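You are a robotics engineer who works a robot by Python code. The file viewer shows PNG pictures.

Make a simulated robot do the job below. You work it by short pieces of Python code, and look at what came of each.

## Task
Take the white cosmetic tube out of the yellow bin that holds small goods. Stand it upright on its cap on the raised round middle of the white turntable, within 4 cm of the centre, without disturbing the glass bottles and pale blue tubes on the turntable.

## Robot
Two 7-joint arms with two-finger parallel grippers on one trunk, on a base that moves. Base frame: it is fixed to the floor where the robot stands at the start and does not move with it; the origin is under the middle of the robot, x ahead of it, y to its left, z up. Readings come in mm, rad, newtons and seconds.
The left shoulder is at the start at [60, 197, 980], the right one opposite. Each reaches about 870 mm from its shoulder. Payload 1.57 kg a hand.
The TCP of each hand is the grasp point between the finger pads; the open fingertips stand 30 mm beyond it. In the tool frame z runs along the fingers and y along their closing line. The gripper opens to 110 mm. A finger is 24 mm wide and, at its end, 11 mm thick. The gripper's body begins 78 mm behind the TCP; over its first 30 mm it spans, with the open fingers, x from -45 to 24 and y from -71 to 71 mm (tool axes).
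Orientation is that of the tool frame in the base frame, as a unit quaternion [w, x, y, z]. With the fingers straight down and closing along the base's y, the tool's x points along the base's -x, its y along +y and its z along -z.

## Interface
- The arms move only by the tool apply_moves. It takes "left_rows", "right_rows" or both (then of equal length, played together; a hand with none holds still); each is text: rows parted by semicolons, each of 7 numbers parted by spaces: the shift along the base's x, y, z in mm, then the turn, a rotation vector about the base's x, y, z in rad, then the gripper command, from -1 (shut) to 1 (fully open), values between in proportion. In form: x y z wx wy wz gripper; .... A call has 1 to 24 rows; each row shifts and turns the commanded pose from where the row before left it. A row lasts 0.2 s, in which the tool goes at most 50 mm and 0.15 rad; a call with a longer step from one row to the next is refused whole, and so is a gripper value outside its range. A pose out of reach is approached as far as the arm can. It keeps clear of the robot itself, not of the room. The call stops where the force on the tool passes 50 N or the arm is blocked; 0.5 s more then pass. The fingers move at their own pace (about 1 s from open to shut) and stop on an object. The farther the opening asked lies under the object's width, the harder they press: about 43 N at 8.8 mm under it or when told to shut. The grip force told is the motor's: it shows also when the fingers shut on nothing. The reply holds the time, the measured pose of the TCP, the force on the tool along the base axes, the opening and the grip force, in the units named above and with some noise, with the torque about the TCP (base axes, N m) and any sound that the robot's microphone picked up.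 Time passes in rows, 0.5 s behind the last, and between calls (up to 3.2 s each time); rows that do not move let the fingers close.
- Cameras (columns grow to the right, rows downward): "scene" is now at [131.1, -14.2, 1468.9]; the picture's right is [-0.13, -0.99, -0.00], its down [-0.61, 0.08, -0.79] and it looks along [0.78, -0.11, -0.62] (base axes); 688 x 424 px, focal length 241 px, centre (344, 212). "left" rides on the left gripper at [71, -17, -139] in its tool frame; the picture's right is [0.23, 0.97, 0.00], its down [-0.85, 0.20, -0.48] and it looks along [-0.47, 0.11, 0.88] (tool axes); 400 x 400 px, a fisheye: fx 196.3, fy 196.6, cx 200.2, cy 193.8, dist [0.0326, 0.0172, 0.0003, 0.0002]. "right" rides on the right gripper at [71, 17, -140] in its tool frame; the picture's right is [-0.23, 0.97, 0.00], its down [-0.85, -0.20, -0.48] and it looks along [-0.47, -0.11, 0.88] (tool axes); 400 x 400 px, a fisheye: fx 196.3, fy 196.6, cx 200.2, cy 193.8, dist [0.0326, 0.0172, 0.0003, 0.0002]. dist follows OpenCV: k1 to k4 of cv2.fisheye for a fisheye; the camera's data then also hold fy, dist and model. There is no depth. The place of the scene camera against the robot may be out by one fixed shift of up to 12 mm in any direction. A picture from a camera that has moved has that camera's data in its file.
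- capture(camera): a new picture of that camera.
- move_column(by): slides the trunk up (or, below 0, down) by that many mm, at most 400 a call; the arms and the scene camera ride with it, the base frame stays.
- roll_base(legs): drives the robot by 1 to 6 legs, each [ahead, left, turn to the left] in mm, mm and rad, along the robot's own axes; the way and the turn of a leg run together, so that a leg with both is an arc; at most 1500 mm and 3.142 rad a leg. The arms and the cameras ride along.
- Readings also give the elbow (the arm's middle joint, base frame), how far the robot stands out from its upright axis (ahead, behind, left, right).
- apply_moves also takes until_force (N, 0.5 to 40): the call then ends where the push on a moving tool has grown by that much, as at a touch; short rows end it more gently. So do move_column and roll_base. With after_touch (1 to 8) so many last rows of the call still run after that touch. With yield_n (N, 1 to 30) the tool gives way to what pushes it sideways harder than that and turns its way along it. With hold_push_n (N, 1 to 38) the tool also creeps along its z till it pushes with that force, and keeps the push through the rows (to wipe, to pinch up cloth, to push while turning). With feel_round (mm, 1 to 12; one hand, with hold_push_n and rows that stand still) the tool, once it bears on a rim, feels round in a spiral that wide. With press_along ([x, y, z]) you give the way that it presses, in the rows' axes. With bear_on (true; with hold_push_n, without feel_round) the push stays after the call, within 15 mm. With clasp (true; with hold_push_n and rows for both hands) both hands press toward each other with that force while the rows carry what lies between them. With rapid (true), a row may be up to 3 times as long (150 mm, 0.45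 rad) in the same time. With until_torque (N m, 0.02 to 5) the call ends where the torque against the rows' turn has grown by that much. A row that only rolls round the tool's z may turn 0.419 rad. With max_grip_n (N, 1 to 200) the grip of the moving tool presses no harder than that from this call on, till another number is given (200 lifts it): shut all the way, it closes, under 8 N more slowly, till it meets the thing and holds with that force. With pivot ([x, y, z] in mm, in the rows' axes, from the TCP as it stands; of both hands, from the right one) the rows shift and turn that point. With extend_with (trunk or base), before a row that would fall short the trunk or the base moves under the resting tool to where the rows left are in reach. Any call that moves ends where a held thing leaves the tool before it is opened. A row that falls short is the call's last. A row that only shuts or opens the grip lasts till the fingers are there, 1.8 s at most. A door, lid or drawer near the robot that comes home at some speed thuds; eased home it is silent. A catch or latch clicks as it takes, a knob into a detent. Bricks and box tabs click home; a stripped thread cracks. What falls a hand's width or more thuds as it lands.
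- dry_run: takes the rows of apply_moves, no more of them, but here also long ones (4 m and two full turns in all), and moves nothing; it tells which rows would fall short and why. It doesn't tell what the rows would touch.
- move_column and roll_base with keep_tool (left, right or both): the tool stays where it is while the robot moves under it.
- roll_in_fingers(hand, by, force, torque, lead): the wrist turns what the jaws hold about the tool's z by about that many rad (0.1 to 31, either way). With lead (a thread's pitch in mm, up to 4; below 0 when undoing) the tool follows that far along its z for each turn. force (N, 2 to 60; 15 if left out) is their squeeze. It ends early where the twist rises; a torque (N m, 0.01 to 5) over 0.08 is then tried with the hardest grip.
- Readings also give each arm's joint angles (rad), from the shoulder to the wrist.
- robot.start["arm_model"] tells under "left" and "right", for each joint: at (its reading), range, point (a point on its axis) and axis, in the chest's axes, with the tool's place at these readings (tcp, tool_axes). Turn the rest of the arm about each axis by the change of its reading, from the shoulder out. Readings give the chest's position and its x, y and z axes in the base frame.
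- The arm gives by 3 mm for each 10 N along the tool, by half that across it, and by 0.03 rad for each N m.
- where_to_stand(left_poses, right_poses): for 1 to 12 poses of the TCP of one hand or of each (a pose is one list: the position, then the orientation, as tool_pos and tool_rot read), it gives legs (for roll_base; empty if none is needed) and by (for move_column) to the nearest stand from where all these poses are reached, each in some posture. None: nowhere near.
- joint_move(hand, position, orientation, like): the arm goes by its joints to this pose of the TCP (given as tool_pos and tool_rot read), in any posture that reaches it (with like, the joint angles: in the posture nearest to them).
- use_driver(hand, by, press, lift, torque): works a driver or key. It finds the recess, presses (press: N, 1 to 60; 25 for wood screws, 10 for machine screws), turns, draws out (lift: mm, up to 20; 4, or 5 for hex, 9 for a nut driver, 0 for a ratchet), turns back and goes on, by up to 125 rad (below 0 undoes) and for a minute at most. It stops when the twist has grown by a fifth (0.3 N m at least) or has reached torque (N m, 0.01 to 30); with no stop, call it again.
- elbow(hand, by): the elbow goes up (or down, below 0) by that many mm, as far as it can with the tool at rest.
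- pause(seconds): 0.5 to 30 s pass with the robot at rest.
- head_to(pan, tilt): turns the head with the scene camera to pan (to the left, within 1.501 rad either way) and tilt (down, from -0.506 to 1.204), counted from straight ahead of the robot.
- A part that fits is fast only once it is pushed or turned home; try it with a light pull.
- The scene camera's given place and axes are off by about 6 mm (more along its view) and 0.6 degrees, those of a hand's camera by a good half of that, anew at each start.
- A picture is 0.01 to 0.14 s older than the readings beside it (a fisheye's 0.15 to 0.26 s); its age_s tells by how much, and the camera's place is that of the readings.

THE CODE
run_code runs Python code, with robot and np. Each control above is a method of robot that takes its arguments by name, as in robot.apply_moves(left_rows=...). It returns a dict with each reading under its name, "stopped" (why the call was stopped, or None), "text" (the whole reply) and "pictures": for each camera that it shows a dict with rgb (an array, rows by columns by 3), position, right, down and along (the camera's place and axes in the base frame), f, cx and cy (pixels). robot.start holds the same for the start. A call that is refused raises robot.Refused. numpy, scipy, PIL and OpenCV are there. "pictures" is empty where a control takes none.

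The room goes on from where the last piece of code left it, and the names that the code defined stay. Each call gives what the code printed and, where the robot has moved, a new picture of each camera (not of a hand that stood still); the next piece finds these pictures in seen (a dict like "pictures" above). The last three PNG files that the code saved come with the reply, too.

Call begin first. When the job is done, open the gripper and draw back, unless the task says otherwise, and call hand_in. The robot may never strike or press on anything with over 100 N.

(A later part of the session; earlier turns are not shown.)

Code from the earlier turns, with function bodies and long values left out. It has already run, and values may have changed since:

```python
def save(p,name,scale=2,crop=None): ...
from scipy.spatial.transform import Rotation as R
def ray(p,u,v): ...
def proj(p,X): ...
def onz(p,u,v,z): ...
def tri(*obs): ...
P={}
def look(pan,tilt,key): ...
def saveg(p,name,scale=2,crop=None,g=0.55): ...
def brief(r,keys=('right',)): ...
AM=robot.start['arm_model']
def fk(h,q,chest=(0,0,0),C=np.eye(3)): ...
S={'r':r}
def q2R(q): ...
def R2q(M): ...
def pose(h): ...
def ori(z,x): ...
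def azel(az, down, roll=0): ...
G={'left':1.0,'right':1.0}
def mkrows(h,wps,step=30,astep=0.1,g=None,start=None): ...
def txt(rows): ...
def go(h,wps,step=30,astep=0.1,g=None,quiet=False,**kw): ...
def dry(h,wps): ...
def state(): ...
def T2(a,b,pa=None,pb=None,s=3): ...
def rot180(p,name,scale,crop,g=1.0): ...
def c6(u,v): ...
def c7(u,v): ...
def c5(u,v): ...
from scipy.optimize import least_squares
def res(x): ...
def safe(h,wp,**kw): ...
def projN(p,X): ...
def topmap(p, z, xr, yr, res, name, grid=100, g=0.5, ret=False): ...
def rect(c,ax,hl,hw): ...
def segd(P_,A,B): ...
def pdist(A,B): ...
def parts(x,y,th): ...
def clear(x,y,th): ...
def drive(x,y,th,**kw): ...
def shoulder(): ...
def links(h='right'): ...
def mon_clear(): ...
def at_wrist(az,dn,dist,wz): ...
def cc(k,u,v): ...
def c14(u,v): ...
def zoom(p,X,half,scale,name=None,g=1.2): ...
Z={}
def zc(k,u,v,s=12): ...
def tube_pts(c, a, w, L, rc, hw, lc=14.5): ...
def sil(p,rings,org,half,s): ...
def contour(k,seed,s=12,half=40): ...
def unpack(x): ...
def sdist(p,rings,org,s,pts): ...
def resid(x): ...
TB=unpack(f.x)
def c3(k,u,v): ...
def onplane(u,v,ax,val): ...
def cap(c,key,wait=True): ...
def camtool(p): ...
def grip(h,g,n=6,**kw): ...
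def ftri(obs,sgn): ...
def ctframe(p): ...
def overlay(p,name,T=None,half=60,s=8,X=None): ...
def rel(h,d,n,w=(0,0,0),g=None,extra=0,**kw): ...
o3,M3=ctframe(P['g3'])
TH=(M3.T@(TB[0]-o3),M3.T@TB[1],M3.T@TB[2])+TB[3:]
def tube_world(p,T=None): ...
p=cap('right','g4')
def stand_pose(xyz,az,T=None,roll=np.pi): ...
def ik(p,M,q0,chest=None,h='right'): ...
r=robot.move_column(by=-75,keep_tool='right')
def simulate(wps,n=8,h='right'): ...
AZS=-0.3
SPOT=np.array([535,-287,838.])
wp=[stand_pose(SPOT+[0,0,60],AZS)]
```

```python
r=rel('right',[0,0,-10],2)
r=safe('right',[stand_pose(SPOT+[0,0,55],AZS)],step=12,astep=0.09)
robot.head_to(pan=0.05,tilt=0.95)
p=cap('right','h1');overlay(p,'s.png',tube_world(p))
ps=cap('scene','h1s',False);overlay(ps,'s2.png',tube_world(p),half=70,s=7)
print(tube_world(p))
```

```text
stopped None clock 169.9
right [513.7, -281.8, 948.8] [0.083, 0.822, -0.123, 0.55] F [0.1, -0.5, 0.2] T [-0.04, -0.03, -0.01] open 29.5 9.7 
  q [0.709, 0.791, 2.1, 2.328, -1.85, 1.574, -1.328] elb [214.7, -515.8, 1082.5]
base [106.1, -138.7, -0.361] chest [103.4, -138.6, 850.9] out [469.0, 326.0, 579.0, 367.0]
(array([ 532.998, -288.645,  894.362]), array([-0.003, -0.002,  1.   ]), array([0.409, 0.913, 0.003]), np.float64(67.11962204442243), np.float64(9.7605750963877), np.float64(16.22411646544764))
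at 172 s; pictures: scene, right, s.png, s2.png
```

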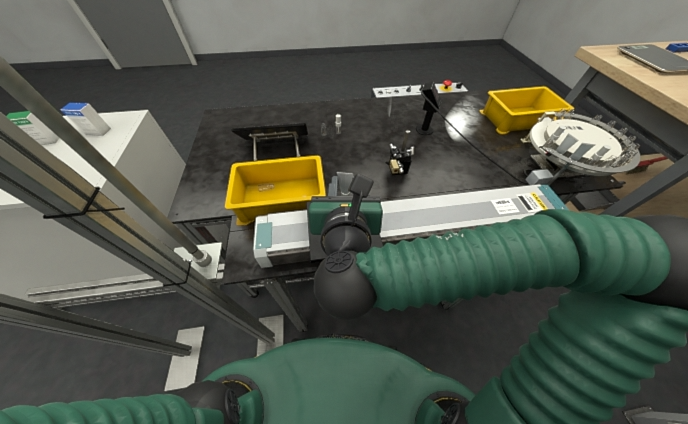

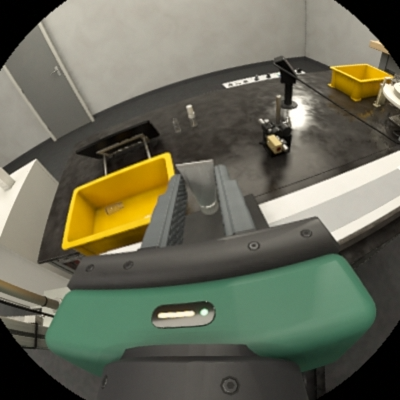

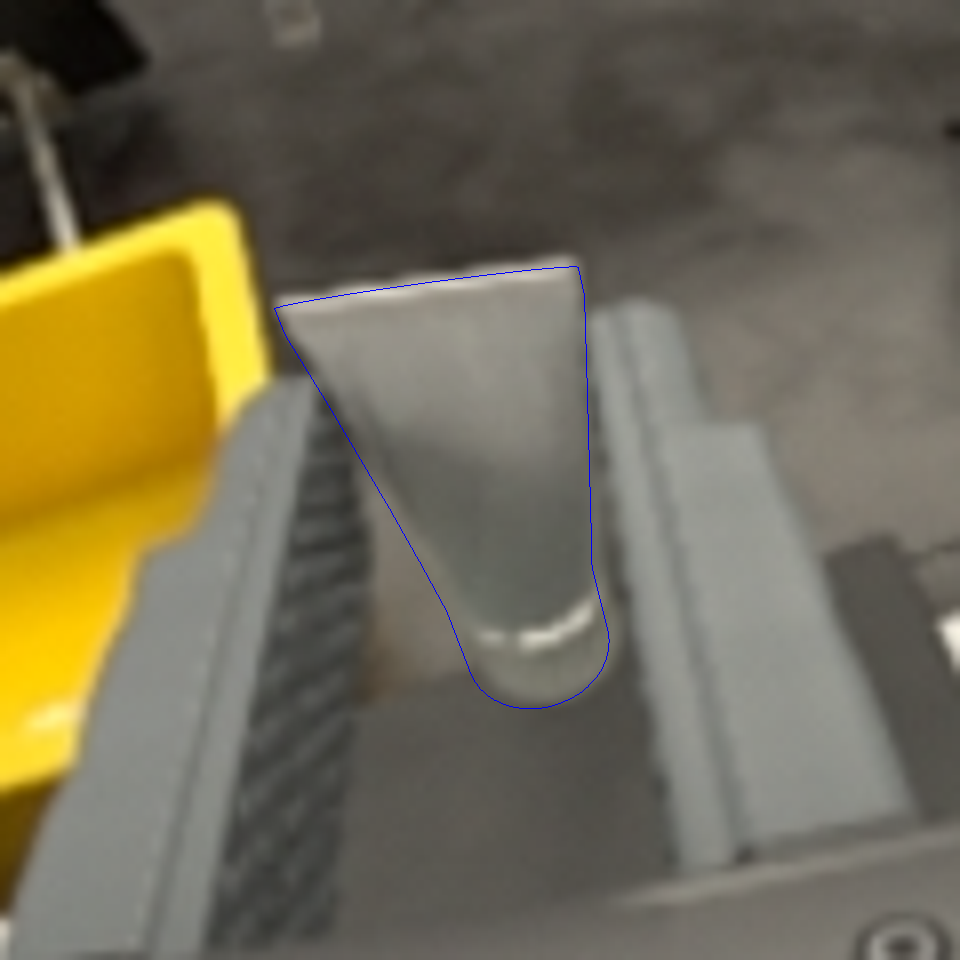

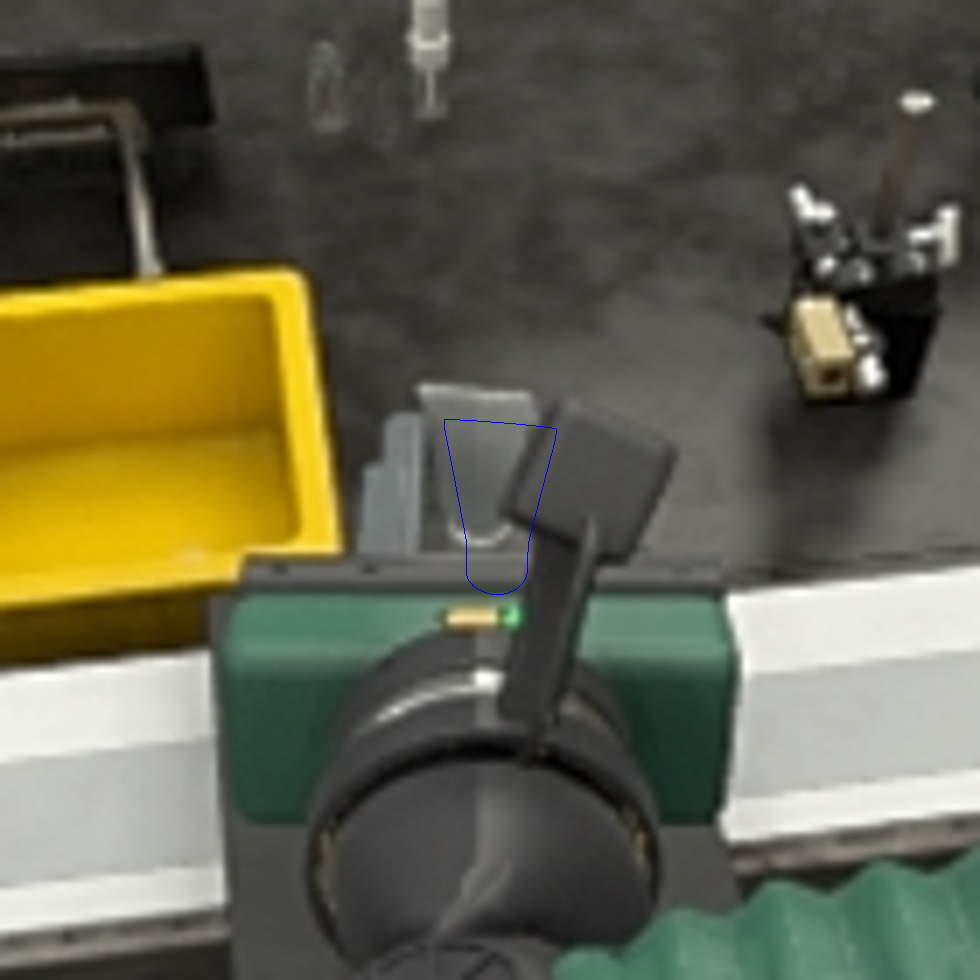

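```python
r=rel('right',[-5,0,-44],8,until_force=4);brief(r)
p=cap('right','h2');print(tube_world(p)[:2])
if not r['stopped']:
    r=rel('right',[0,0,-18],24,until_force=2);brief(r)
p=cap('right','h3');print(S['r']['right_force'],S['r']['right_opening'],tube_world(p)[:2]);overlay(p,'s.png',tube_world(p))
```

```text
stopped None clock 174.0
right [510.0, -283.0, 904.2] [0.083, 0.822, -0.124, 0.549] F [-0.3, 0.7, 0.3] T [-0.01, 0.03, 0.02] open 29.5 10.1 
  q [0.663, 0.787, 1.977, 2.429, -1.922, 1.564, -1.183] elb [223.3, -508.0, 1084.1]
base [106.1, -138.7, -0.361] chest [103.4, -138.6, 851.4] out [465.0, 326.0, 579.0, 366.0]
(array([ 528.515, -289.226,  849.55 ]), array([-0.003, -0.003,  1.   ]))
stopped stopped in row 21 (right hand): the force on the tool changed by as much as was asked; the commanded pose now lies on the row's line, as far along as the tool got clock 179.3
right [510.3, -281.5, 891.0] [0.083, 0.822, -0.124, 0.55] F [-0.5, -0.1, 1.3] T [0.01, -0.02, 0.06] open 29.6 10.0 
  q [0.641, 0.778, 1.923, 2.457, -1.951, 1.557, -1.131] elb [229.5, -505.5, 1084.8]
base [106.1, -138.7, -0.361] chest [103.3, -138.5, 851.4] out [465.0, 326.0, 579.0, 362.0]
[0.2, 0.0, 2.3] 29.6 (array([ 528.279, -288.041,  835.728]), array([-0.006, -0.003,  1.   ]))
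at 180 s; pictures: scene, right, s.png
```

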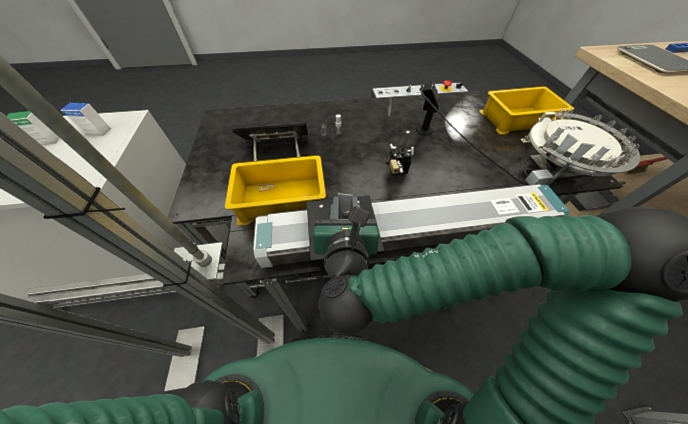

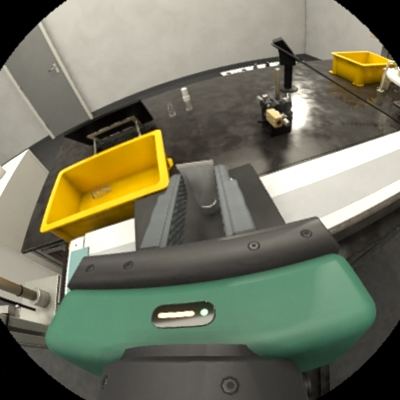

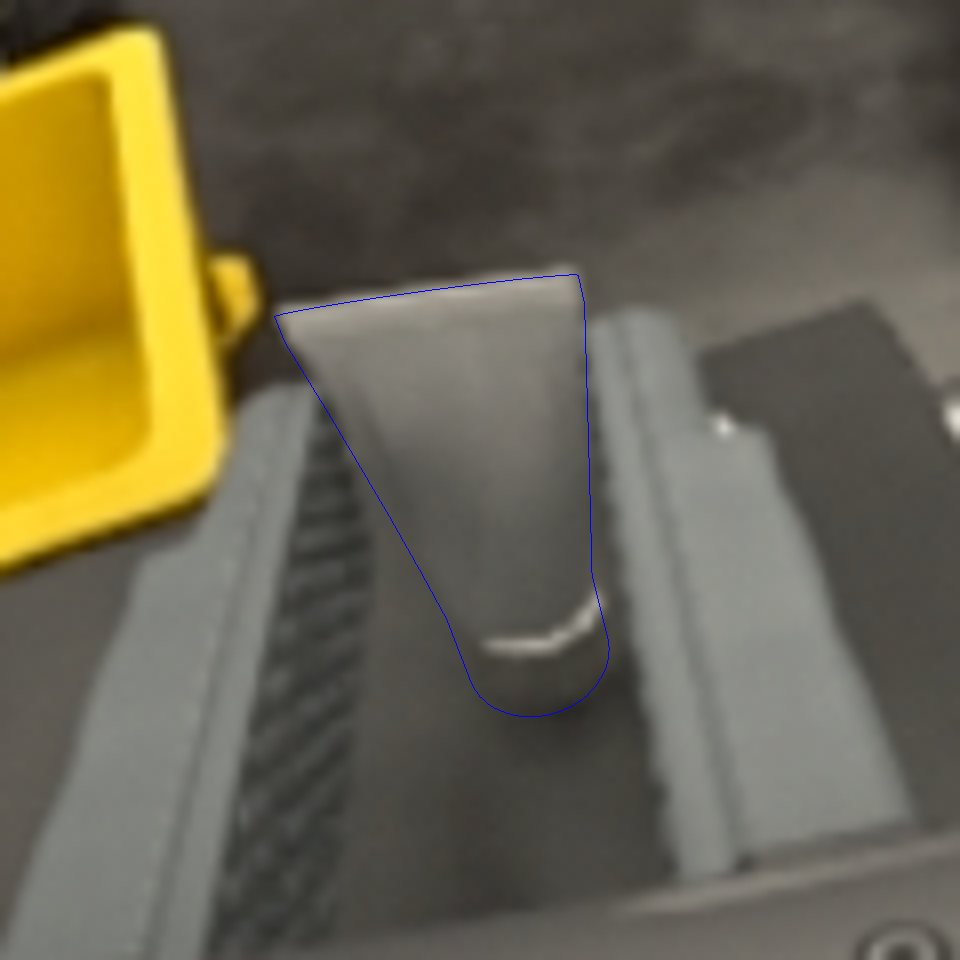

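```python
def open_slow(h,ops):
    rows=[[0]*6+[o/55-1] for o in ops];G[h]=rows[-1][6]
    r=robot.apply_moves(**{h+'_rows':txt(rows)});S['r']=r;return r
r=open_slow('right',[28,28,33,33,33,37,37,42,46,50,50]);brief(r)
p=cap('right','h4');overlay(p,'s.png',tube_world(p))
```

```text
stopped None clock 182.3
right [510.1, -281.8, 890.7] [0.083, 0.822, -0.124, 0.55] F [0.2, 0.7, 0.6] T [-0.03, 0.01, 0.0] open 50.2 0.0 
  q [0.642, 0.777, 1.925, 2.459, -1.95, 1.555, -1.129] elb [226.7, -504.3, 1083.1]
base [106.1, -138.7, -0.361] chest [103.4, -138.6, 851.4] out [465.0, 326.0, 579.0, 363.0]
at 183 s; pictures: scene, right, s.png
```

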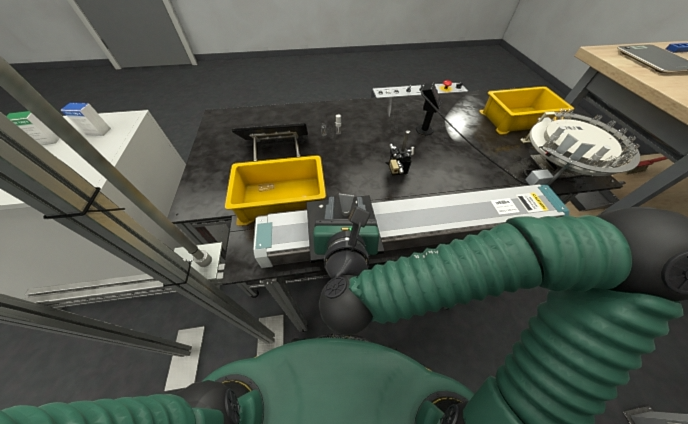

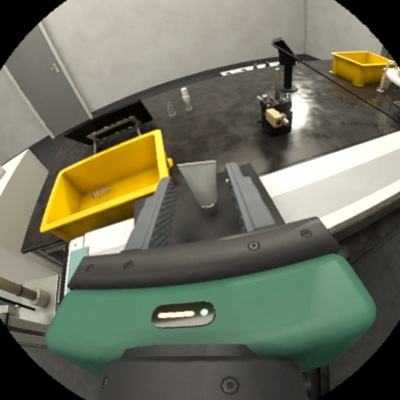

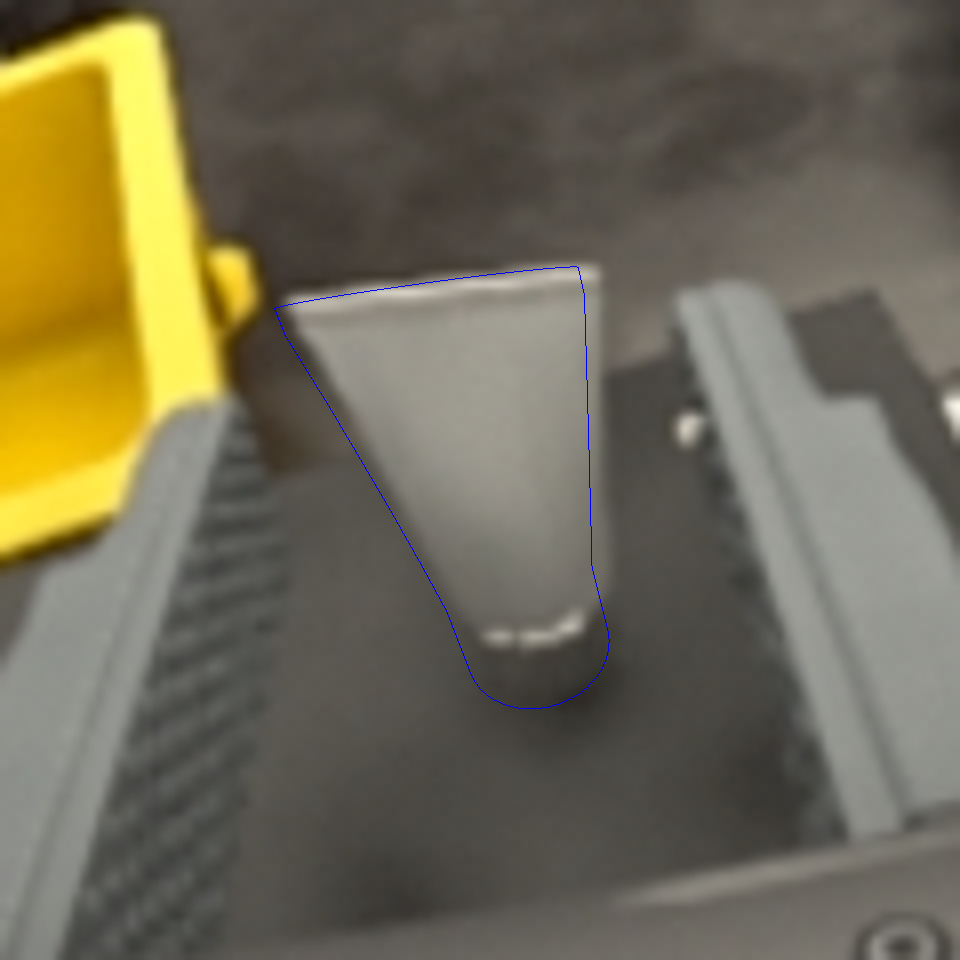

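```python
TW=tube_world(P['h4']);TW=(TW[0],np.array([0,0,1.]),TW[2])+TW[3:]
r=rel('right',[0,0,40],6);cap('right','h5')
r=rel('right',[0,0,70],6);brief(r);cap('right','h6')
p_,M_=pose('right');T2_=np.radians(25)
Mn=azel(-0.40,T2_,0)
wps=[(p_,M_@R.from_rotvec([0,0,np.pi/2]).as_matrix()),(p_+[10,0,0],Mn)]
simulate(wps,4)
print(robot.dry_run(right_rows=txt(mkrows('right',wps,4000,10)))['text'])
overlay(P['h6'],'s.png',TW)
```

```text
stopped None clock 186.5
right [508.6, -281.8, 999.8] [0.083, 0.822, -0.124, 0.549] F [-0.5, -0.1, 0.0] T [-0.01, 0.0, 0.01] open 50.2 0.1 
  q [0.749, 0.777, 2.229, 2.211, -1.765, 1.602, -1.468] elb [202.7, -513.4, 1090.1]
base [106.1, -138.7, -0.361] chest [103.4, -138.6, 851.1] out [465.0, 326.0, 579.0, 372.0]
0.25 q [ 0.73  0.81  2.23  2.21 -1.78  1.63 -1.08] e 0.0 elb [ 210. -516. 1083.] wr [ 294. -216. 1092.] low 948.0
0.5 q [ 0.7   0.83  2.22  2.21 -1.8   1.67 -0.7 ] e 0.0 elb [ 218. -517. 1077.] wr [ 294. -216. 1092.] low 948.0
0.75 q [ 0.67  0.87  2.22  2.21 -1.82  1.7  -0.31] e 0.0 elb [ 227. -519. 1070.] wr [ 294. -216. 1092.] low 945.0
1.0 q [ 0.63  0.9   2.22  2.21 -1.85  1.74  0.07] e 0.0 elb [ 237. -520. 1063.] wr [ 294. -216. 1092.] low 955.0
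0.25 q [ 0.58  0.91  2.2   2.2  -1.87  1.8   0.47] e 0.0 elb [ 249. -515. 1059.] wr [ 298. -209. 1092.] low 952.0
0.5 q [ 0.52  0.94  2.18  2.17 -1.9   1.87  0.86] e 0.0 elb [ 262. -509. 1053.] wr [ 304. -203. 1093.] low 962.0
0.75 q [ 0.46  0.97  2.17  2.14 -1.92  1.93  1.24] e 0.0 elb [ 276. -504. 1044.] wr [ 310. -199. 1097.] low 969.0
1.0 q [ 0.41  1.01  2.17  2.11 -1.94  1.99  1.61] e 0.0 elb [ 290. -499. 1034.] wr [ 316. -196. 1102.] low 972.0
every row is in reach
at 187 s; pictures: scene, right, s.png
```

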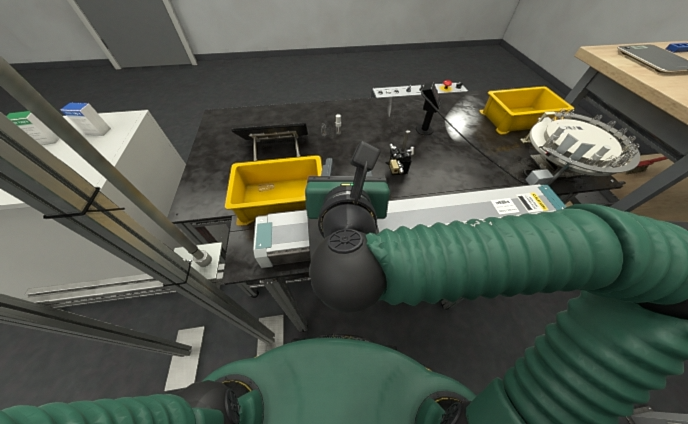

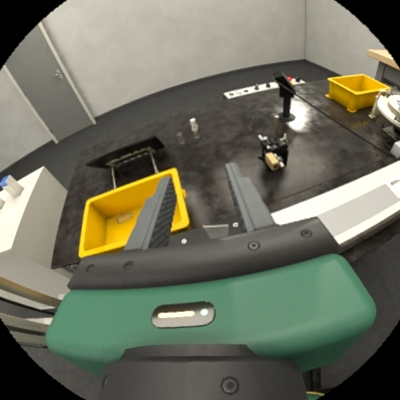

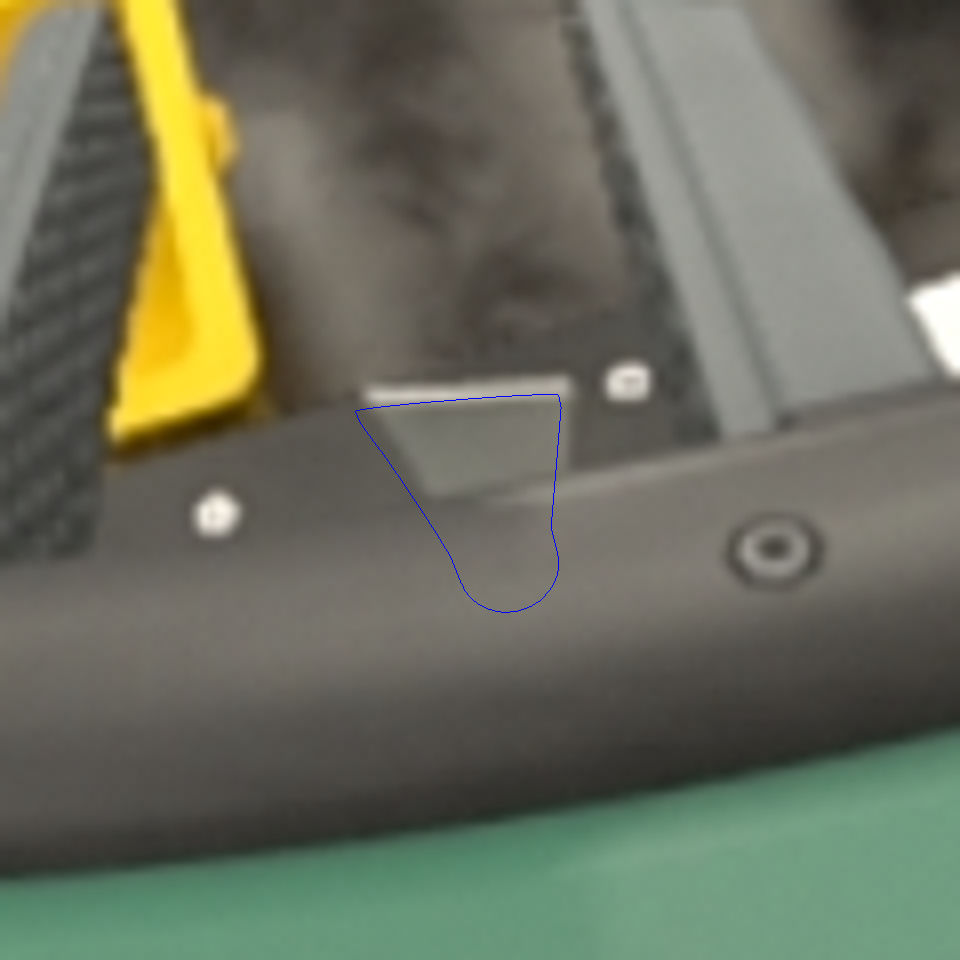

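```python
r=safe('right',wps,astep=0.14)
p=cap('right','i1');overlay(p,'s.png',TW)
r=rel('right',[0,0,-55],6);brief(r)
p=cap('right','i2');overlay(p,'s2.png',TW)
```

```text
stopped None clock 192.2
right [519.2, -282.6, 999.7] [0.524, 0.169, 0.827, -0.109] F [0.3, 0.5, -0.7] T [0.02, 0.01, 0.04] open 50.2 0.0 
  q [0.646, 0.726, 2.129, 2.103, -1.719, 1.667, 1.7] elb [216.6, -489.6, 1098.7]
base [106.1, -138.7, -0.361] chest [103.6, -139.5, 852.0] out [474.0, 326.0, 579.0, 343.0]
stopped None clock 194.3
right [518.2, -282.2, 943.7] [0.525, 0.167, 0.827, -0.109] F [-0.6, 0.0, -0.7] T [-0.01, -0.01, -0.01] open 50.2 0.0 
  q [0.62, 0.728, 2.011, 2.239, -1.773, 1.618, 1.857] elb [225.6, -490.7, 1093.8]
base [106.1, -138.7, -0.361] chest [103.5, -139.5, 852.0] out [474.0, 326.0, 579.0, 344.0]
at 195 s; pictures: scene, right, s.png, s2.png
```

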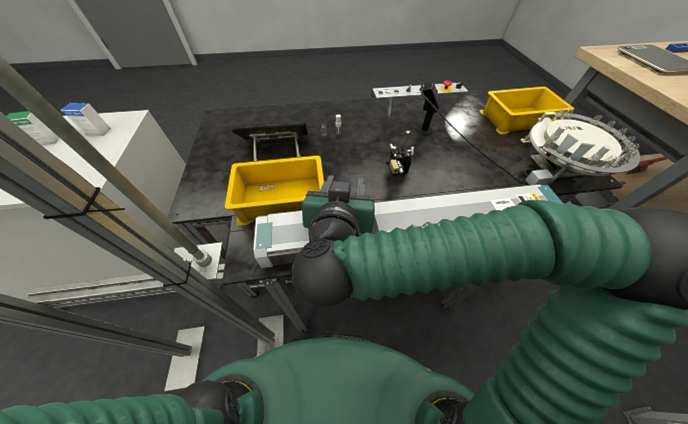

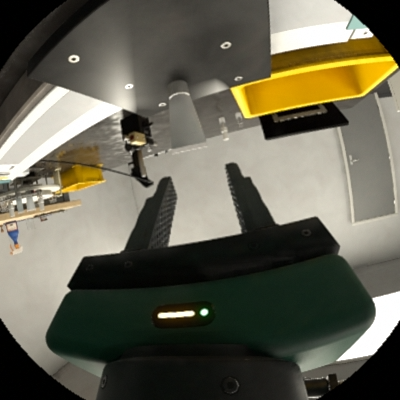

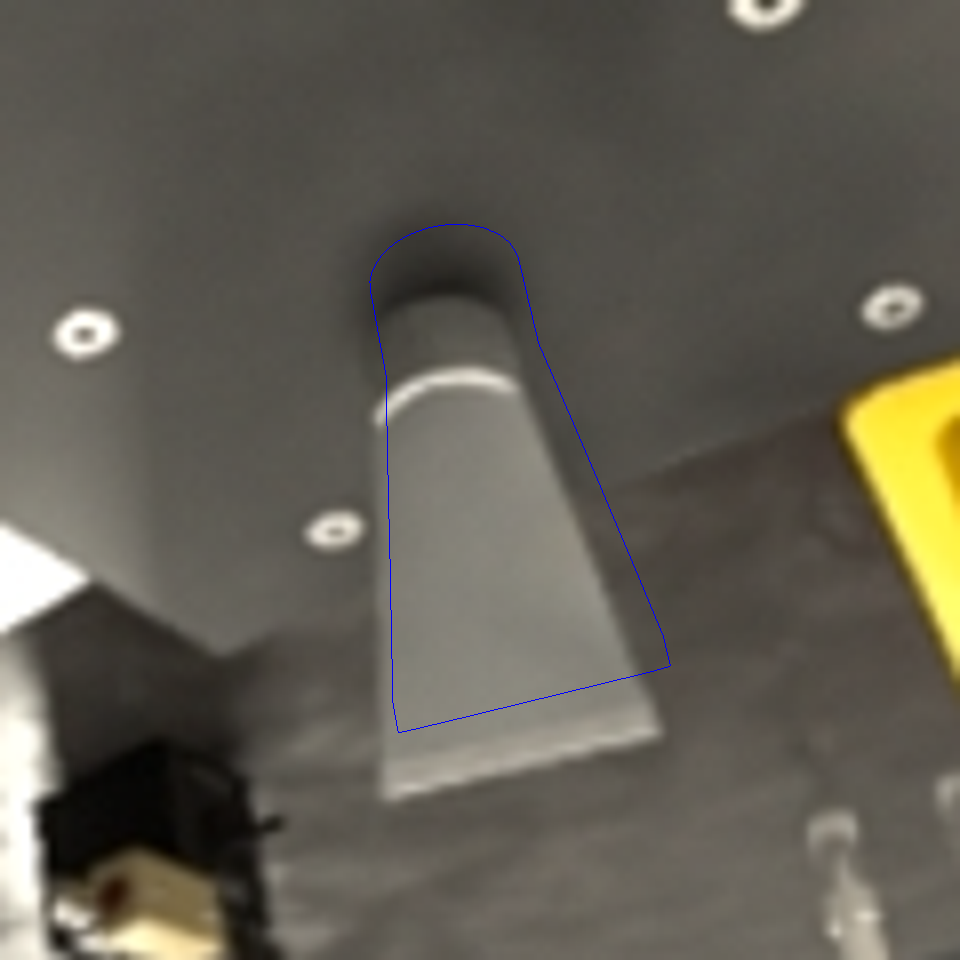

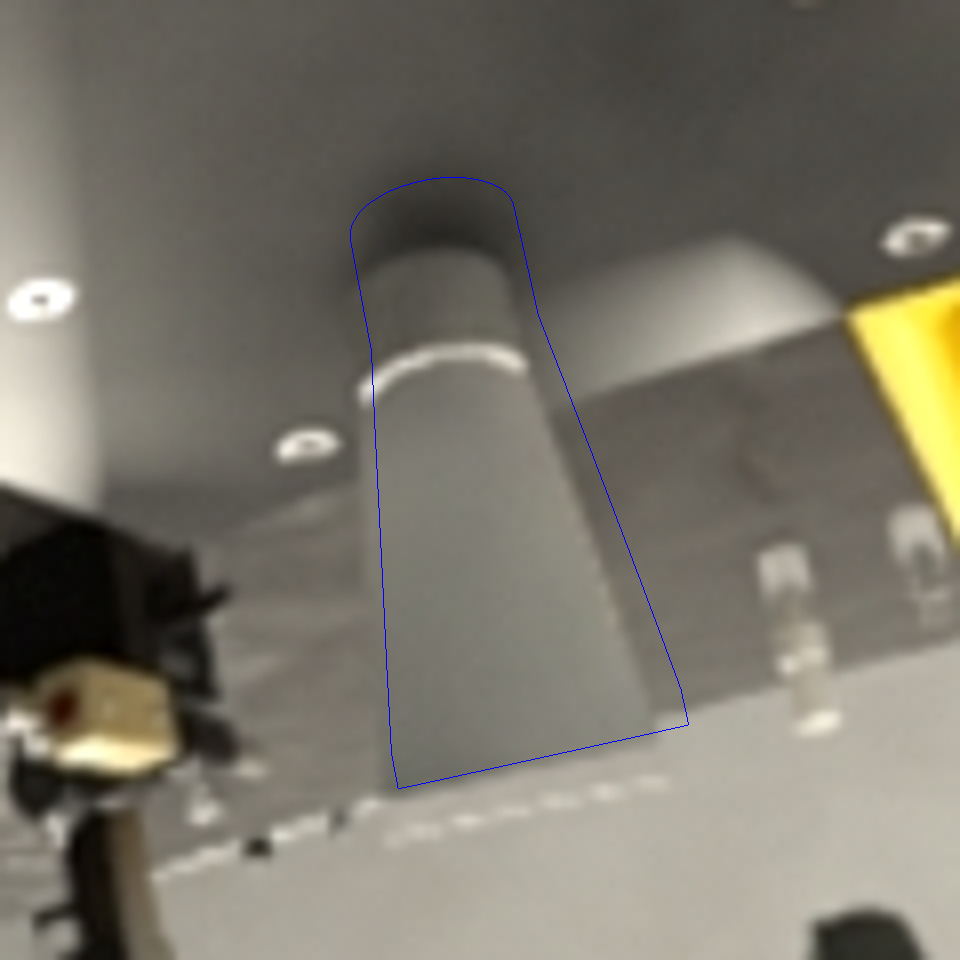

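```python
for k in('i1','i2'): Z[k]=zoom(P[k],TW[0]+TW[1]*35,60,8)[1]
A=tri(zc('i1',384,801,8),zc('i2',386,847,8));B=tri(zc('i1',663,735,8),zc('i2',668,785,8));print(A,B,np.linalg.norm(A[0]-B[0]))
print('cap front bottom',tri(zc('i1',445,295,8),zc('i2',440,247,8)))
mid=(A[0]+B[0])/2;wv=(B[0]-A[0]);wv[2]=0;wv/=np.linalg.norm(wv)
TW=(mid-[0,0,67.],np.array([0,0,1.]),wv)+TW[3:];print(TW,'az for grip',np.arctan2(wv[1],wv[0])-np.pi/2)
overlay(P['i1'],'s.png',TW);overlay(P['i2'],'s2.png',TW)
o,Mw=ctframe(P['i2']);print('crimp mid in ct',Mw.T@(mid-o),'w',Mw.T@wv,'up',Mw[2])
```

```text
(array([ 526.6, -310.2,  907.1]), [0.2, 0.2]) (array([ 541.2, -279.8,  907.1]), [0.5, 0.5]) 33.724175304964824
cap front bottom (array([ 527.8, -288.3,  838.9]), [0.4, 0.4])
(array([ 533.9, -295. ,  840.1]), array([0., 0., 1.]), array([0.433, 0.901, 0.   ]), np.float64(67.11962204442243), np.float64(9.7605750963877), np.float64(16.22411646544764)) az for grip -0.4477338331521996
crimp mid in ct [25.135 -3.742 32.827] w [-0.024  0.999  0.039] up [-0.905 -0.005 -0.425]
at 195 s; pictures: s.png, s2.png
```

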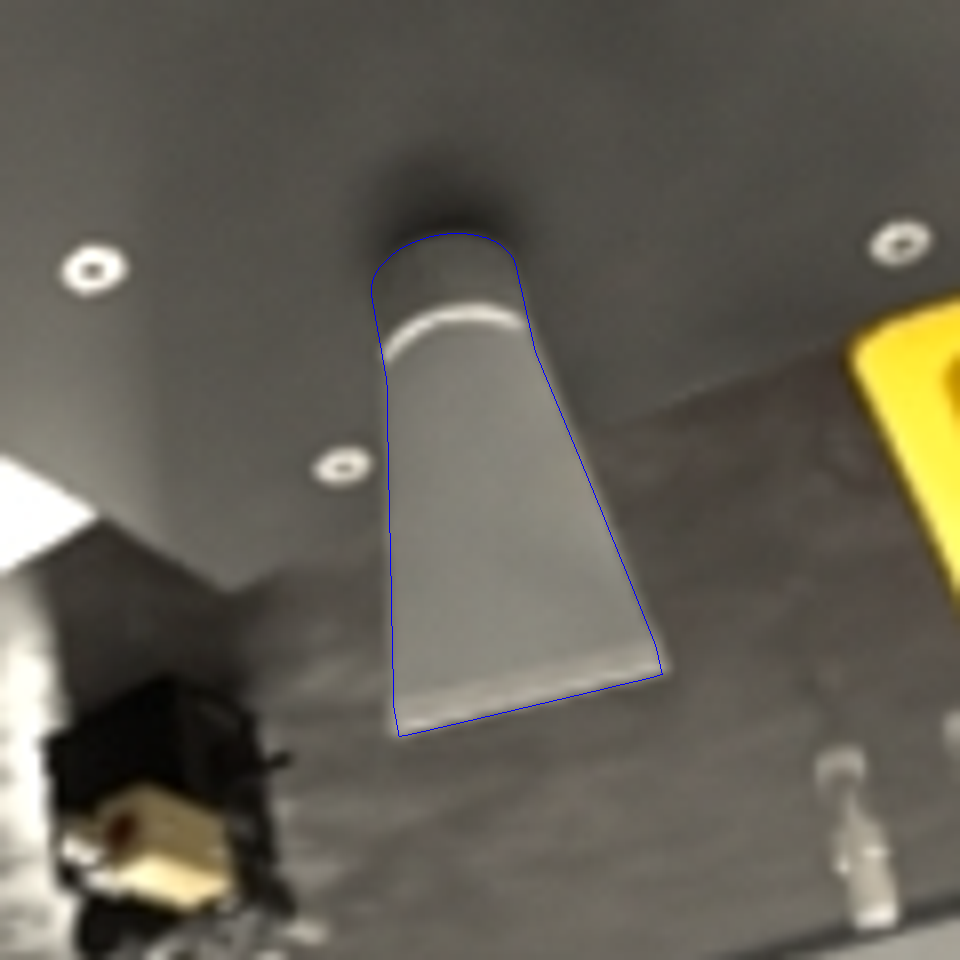

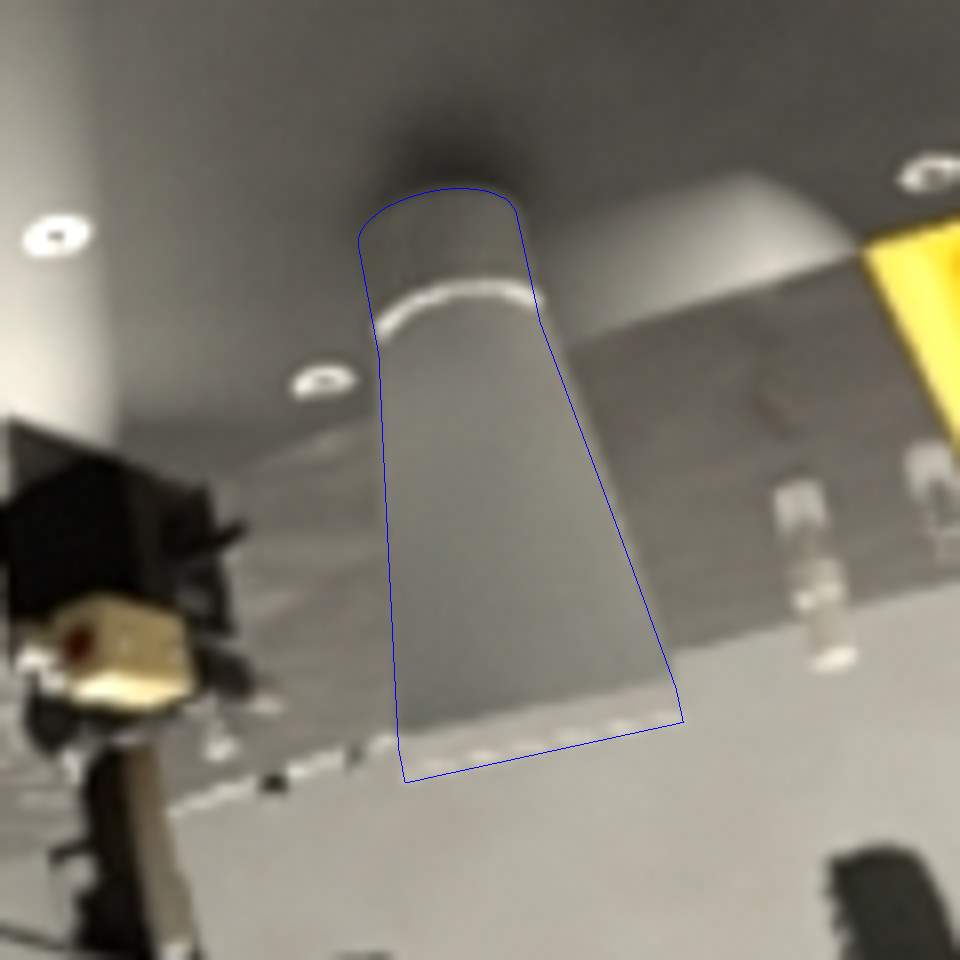

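```python
Mr=azel(-0.44,T2_,0);CR=np.array([-7,-0.6,16.])
def servo_to(o_t,M_t,p,**kw):
    # move so that the camera-based tool frame goes to (o_t,M_t)
    o,Mw=ctframe(p);d=o_t-o;w=R.from_matrix(M_t@Mw.T).as_rotvec()
    n=max(1,int(np.ceil(max(np.linalg.norm(d)/kw.pop('step',6),np.linalg.norm(w)/0.05))))
    return rel('right',d,n,w,**kw)
o_t=mid-Mr@CR
r=servo_to(o_t+[0,0,28],Mr,P['i2']);p=cap('right','i3');overlay(p,'s.png',TW)
o,Mw=ctframe(p);print(Mw.T@(mid-o))
r=servo_to(o_t,Mr,p,step=4,until_force=3);brief(r)
p=cap('right','i4');Z['i4']=overlay(p,'s2.png',TW)
o,Mw=ctframe(p);print(Mw.T@(mid-o),Mw.T@wv)
```

```text
[19.775 -0.81  27.732]
stopped None clock 198.3
right [519.4, -284.9, 906.8] [0.526, 0.182, 0.823, -0.117] F [0.3, -1.1, 0.8] T [0.02, 0.05, 0.01] open 50.2 0.1 
  q [0.56, 0.705, 1.883, 2.306, -1.812, 1.606, 2.0] elb [229.5, -480.9, 1099.0]
base [106.1, -138.7, -0.361] chest [103.5, -139.4, 852.0] out [475.0, 326.0, 579.0, 336.0]
[-7.726 -0.45  16.205] [-0.003  1.     0.009]
at 199 s; pictures: scene, right, s.png, s2.png
```

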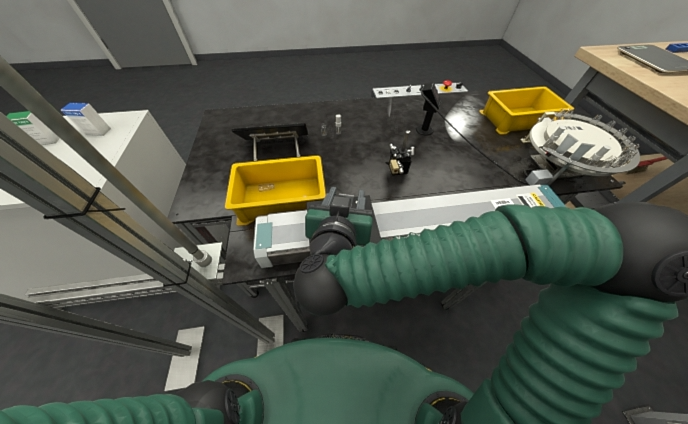

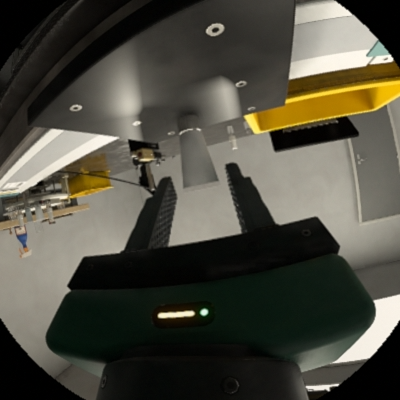

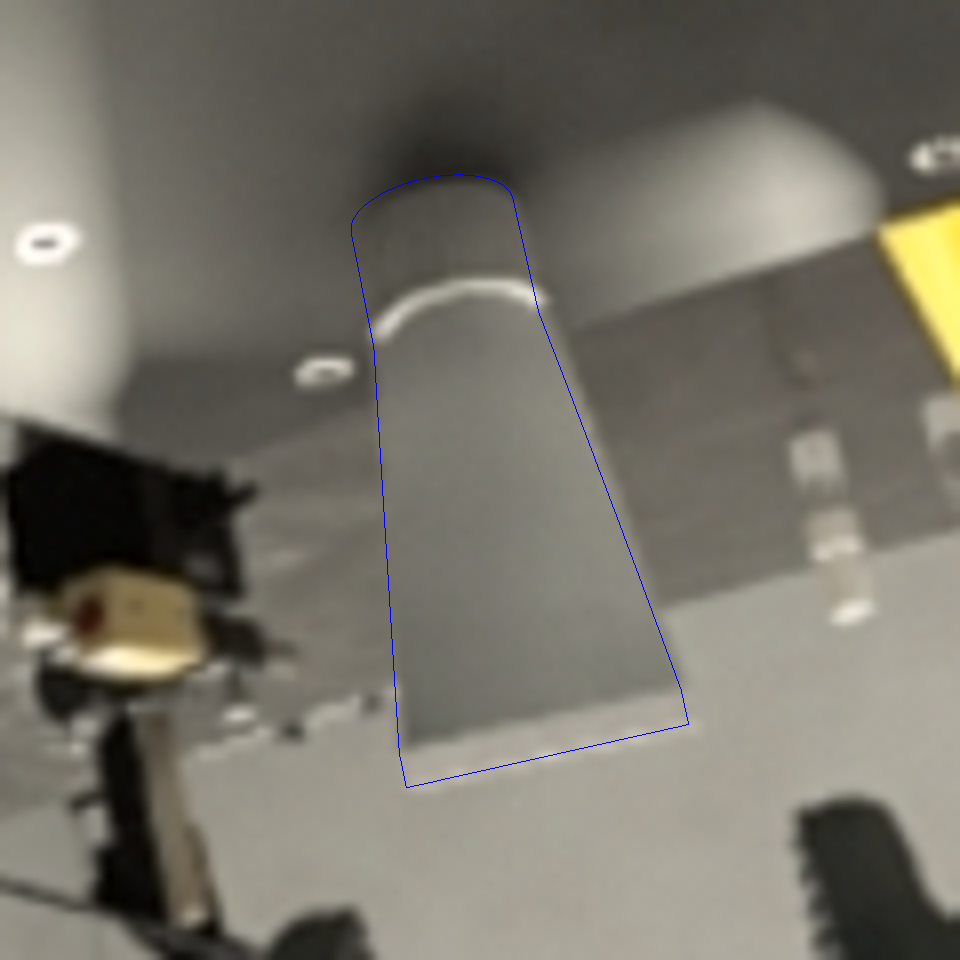

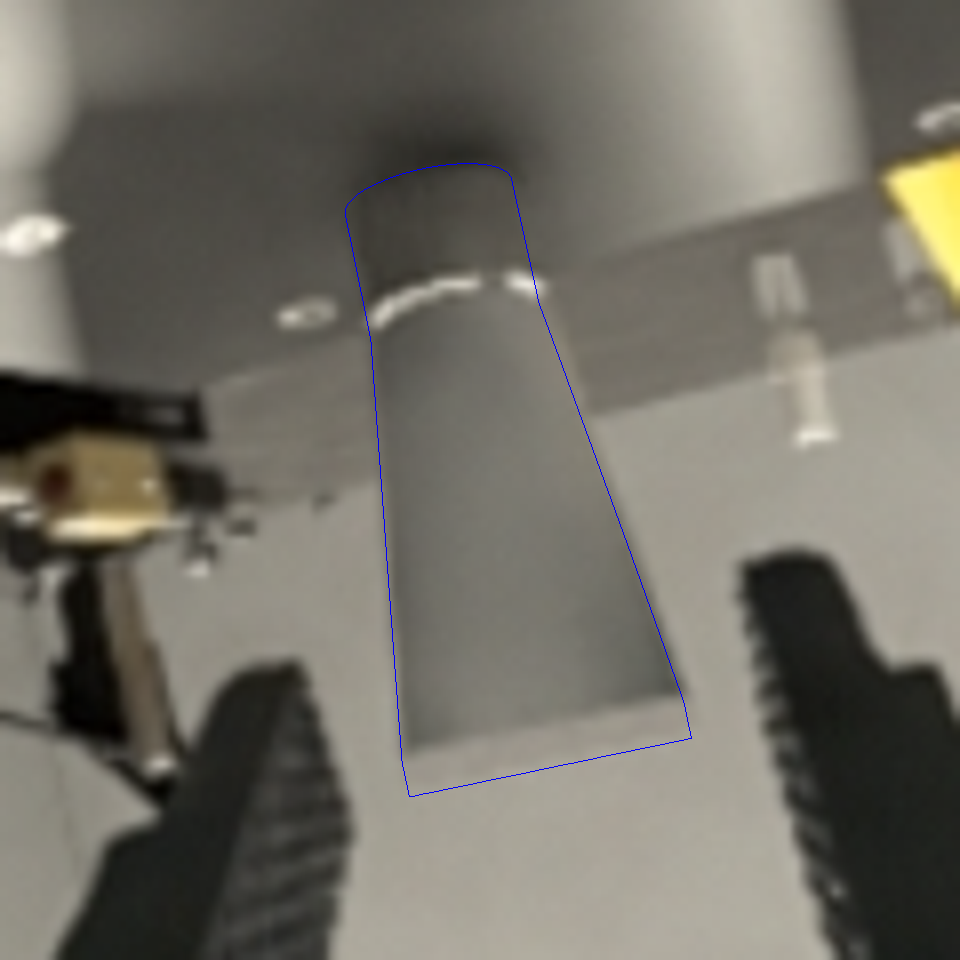

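```python
r=rel('right',Mr[:,1]*0.6,1)
r=grip('right',39/55-1,4,max_grip_n=6);print(r['right_opening'])
r=grip('right',-1,8,max_grip_n=6);print(r['right_opening'],r['right_gripper_force'])
r=grip('right',-1,3,max_grip_n=10);brief(r)
p=cap('right','i5');overlay(p,'s.png',TW)
o5,M5=ctframe(p);TH2=(M5.T@(TW[0]-o5),M5.T@TW[1],M5.T@TW[2])+TW[3:];print(TH2)
```

```text
40.4
32.5 8.5
stopped None clock 204.3
right [519.8, -285.3, 908.0] [0.523, 0.186, 0.824, -0.118] F [-0.6, 0.6, 0.2] T [-0.03, -0.02, -0.02] open 32.5 7.9 
  q [0.557, 0.703, 1.881, 2.295, -1.803, 1.604, 1.997] elb [233.8, -476.3, 1099.2]
base [106.1, -138.7, -0.361] chest [103.5, -139.4, 852.0] out [475.0, 326.0, 579.0, 336.0]
(array([52.927, -1.502, 45.391]), array([-0.905,  0.   , -0.426]), array([-0.002,  1.   ,  0.005]), np.float64(67.11962204442243), np.float64(9.7605750963877), np.float64(16.22411646544764))
at 205 s; pictures: scene, right, s.png
```

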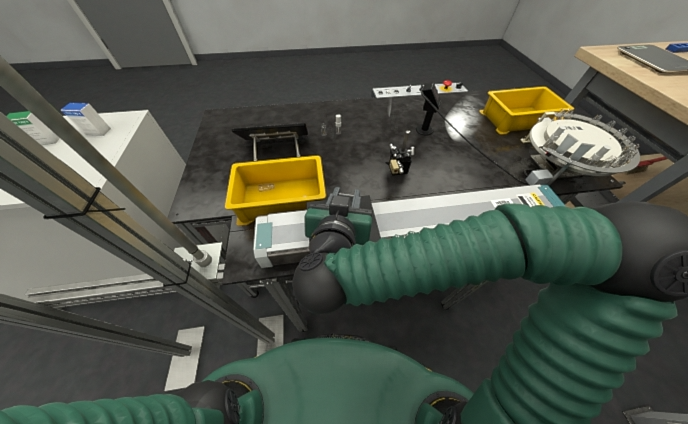

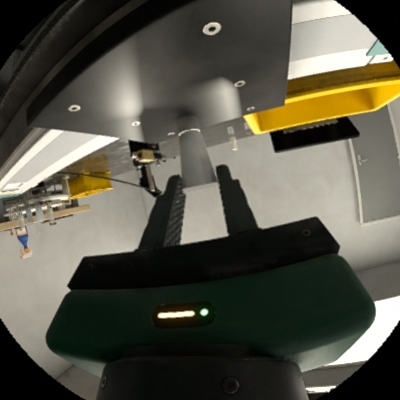

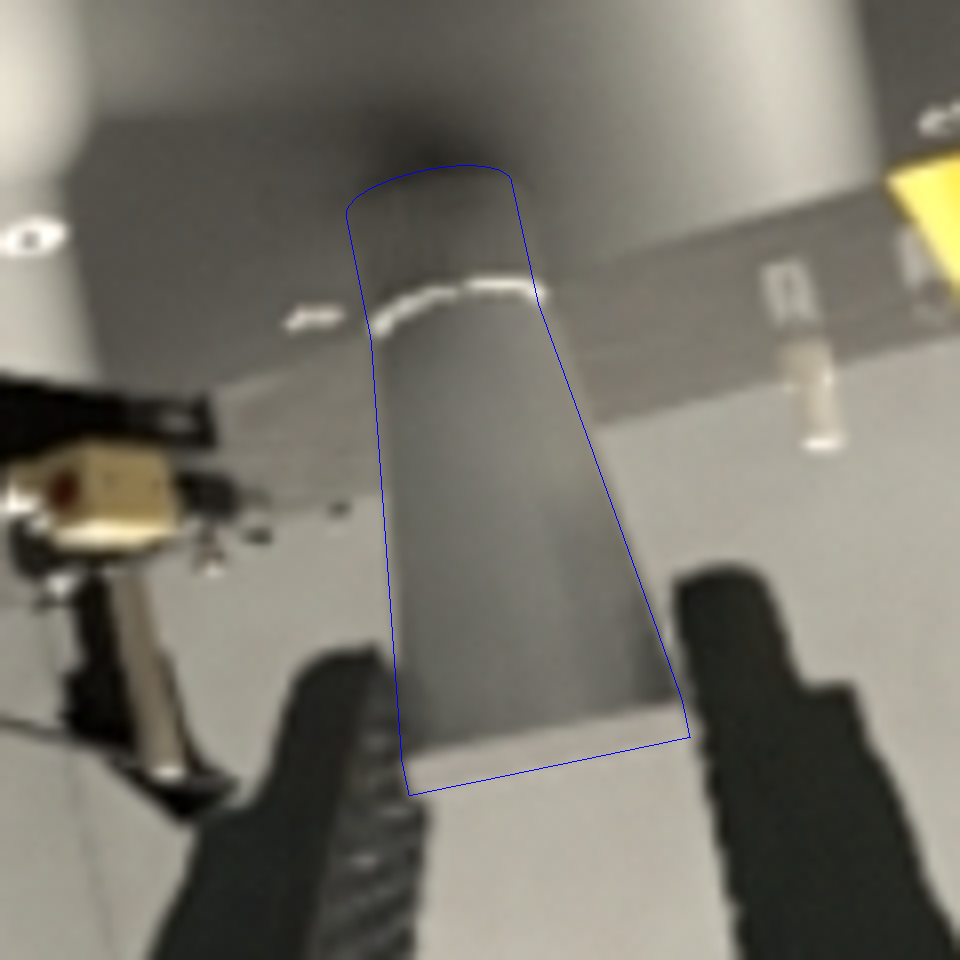

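```python
r=rel('right',[0,0,15],5);print(r['stopped'],r['right_opening'],r['right_gripper_force'])
r=rel('right',[0,0,75],10);brief(r)
p=cap('right','j1');overlay(p,'s.png',tube_world(p,TH2));print(tube_world(p,TH2)[:2])
def place_pose(xyz,az):
    M=R.from_rotvec([0,0,az+0.44]).as_matrix()@Mr
    return np.array(xyz,float)-M@TH2[0],M
sh=shoulder();CEN=np.array([581,-1061.]);AZP=np.arctan2(*(CEN-sh[:2])[::-1]);print(AZP,np.linalg.norm(CEN-sh[:2]))
wps=[place_pose((560,-550,945),-0.55),place_pose((545,-760,955),-0.8),place_pose((490,-890,965),AZP)]
simulate(wps,3)
print(robot.dry_run(right_rows=txt(mkrows('right',wps,4000,10)))['text'])
```

```text
None 32.5 8.2
stopped None clock 208.6
right [518.1, -284.8, 997.4] [0.522, 0.185, 0.825, -0.116] F [0.6, -0.3, -0.4] T [0.01, -0.02, 0.05] open 32.5 8.0 
  q [0.646, 0.689, 2.107, 2.093, -1.696, 1.663, 1.733] elb [214.6, -484.1, 1106.7]
base [106.1, -138.7, -0.361] chest [103.4, -139.5, 851.9] out [474.0, 326.0, 579.0, 336.0]
(array([ 534.002, -295.629,  929.543]), array([-0.001, -0.002,  1.   ]))
-0.9688436724683871 869.6620663165875
0.33 q [ 0.88  0.85  2.2   2.15 -1.78  1.63  1.59] e 0.0 elb [ 187. -543. 1074.] wr [ 332. -269. 1106.] low 976.0
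0.67 q [ 1.05  0.99  2.22  2.13 -1.86  1.55  1.42] e 0.0 elb [ 154. -584. 1043.] wr [ 344. -346. 1110.] low 980.0
1.0 q [ 1.17  1.09  2.19  2.05 -1.92  1.45  1.24] e 0.0 elb [ 127. -609. 1016.] wr [ 357. -424. 1115.] low 985.0
0.33 q [ 1.24  1.13  2.16  1.96 -1.96  1.41  1.15] e 0.0 elb [ 110. -617. 1004.] wr [ 363. -477. 1118.] low 988.0
0.67 q [ 1.27  1.16  2.11  1.84 -1.99  1.37  1.06] e 0.0 elb [ 101. -623.  995.] wr [ 371. -532. 1122.] low 992.0
1.0 q [ 1.27  1.18  2.06  1.68 -2.03  1.32  0.97] e 0.0 elb [ 102. -626.  989.] wr [ 380. -588. 1125.] low 995.0
0.33 q [ 1.3   1.19  2.05  1.6  -2.04  1.29  0.91] e 0.0 elb [  94. -627.  985.] wr [ 371. -622. 1128.] low 998.0
0.67 q [ 1.31  1.19  2.04  1.51 -2.04  1.27  0.85] e 0.0 elb [  91. -629.  983.] wr [ 363. -657. 1132.] low 1002.0
1.0 q [ 1.31  1.2   2.02  1.39 -2.05  1.24  0.79] e 0.0 elb [  92. -629.  981.] wr [ 356. -692. 1135.] low 1005.0
every row is in reach
at 209 s; pictures: scene, right, s.png
```

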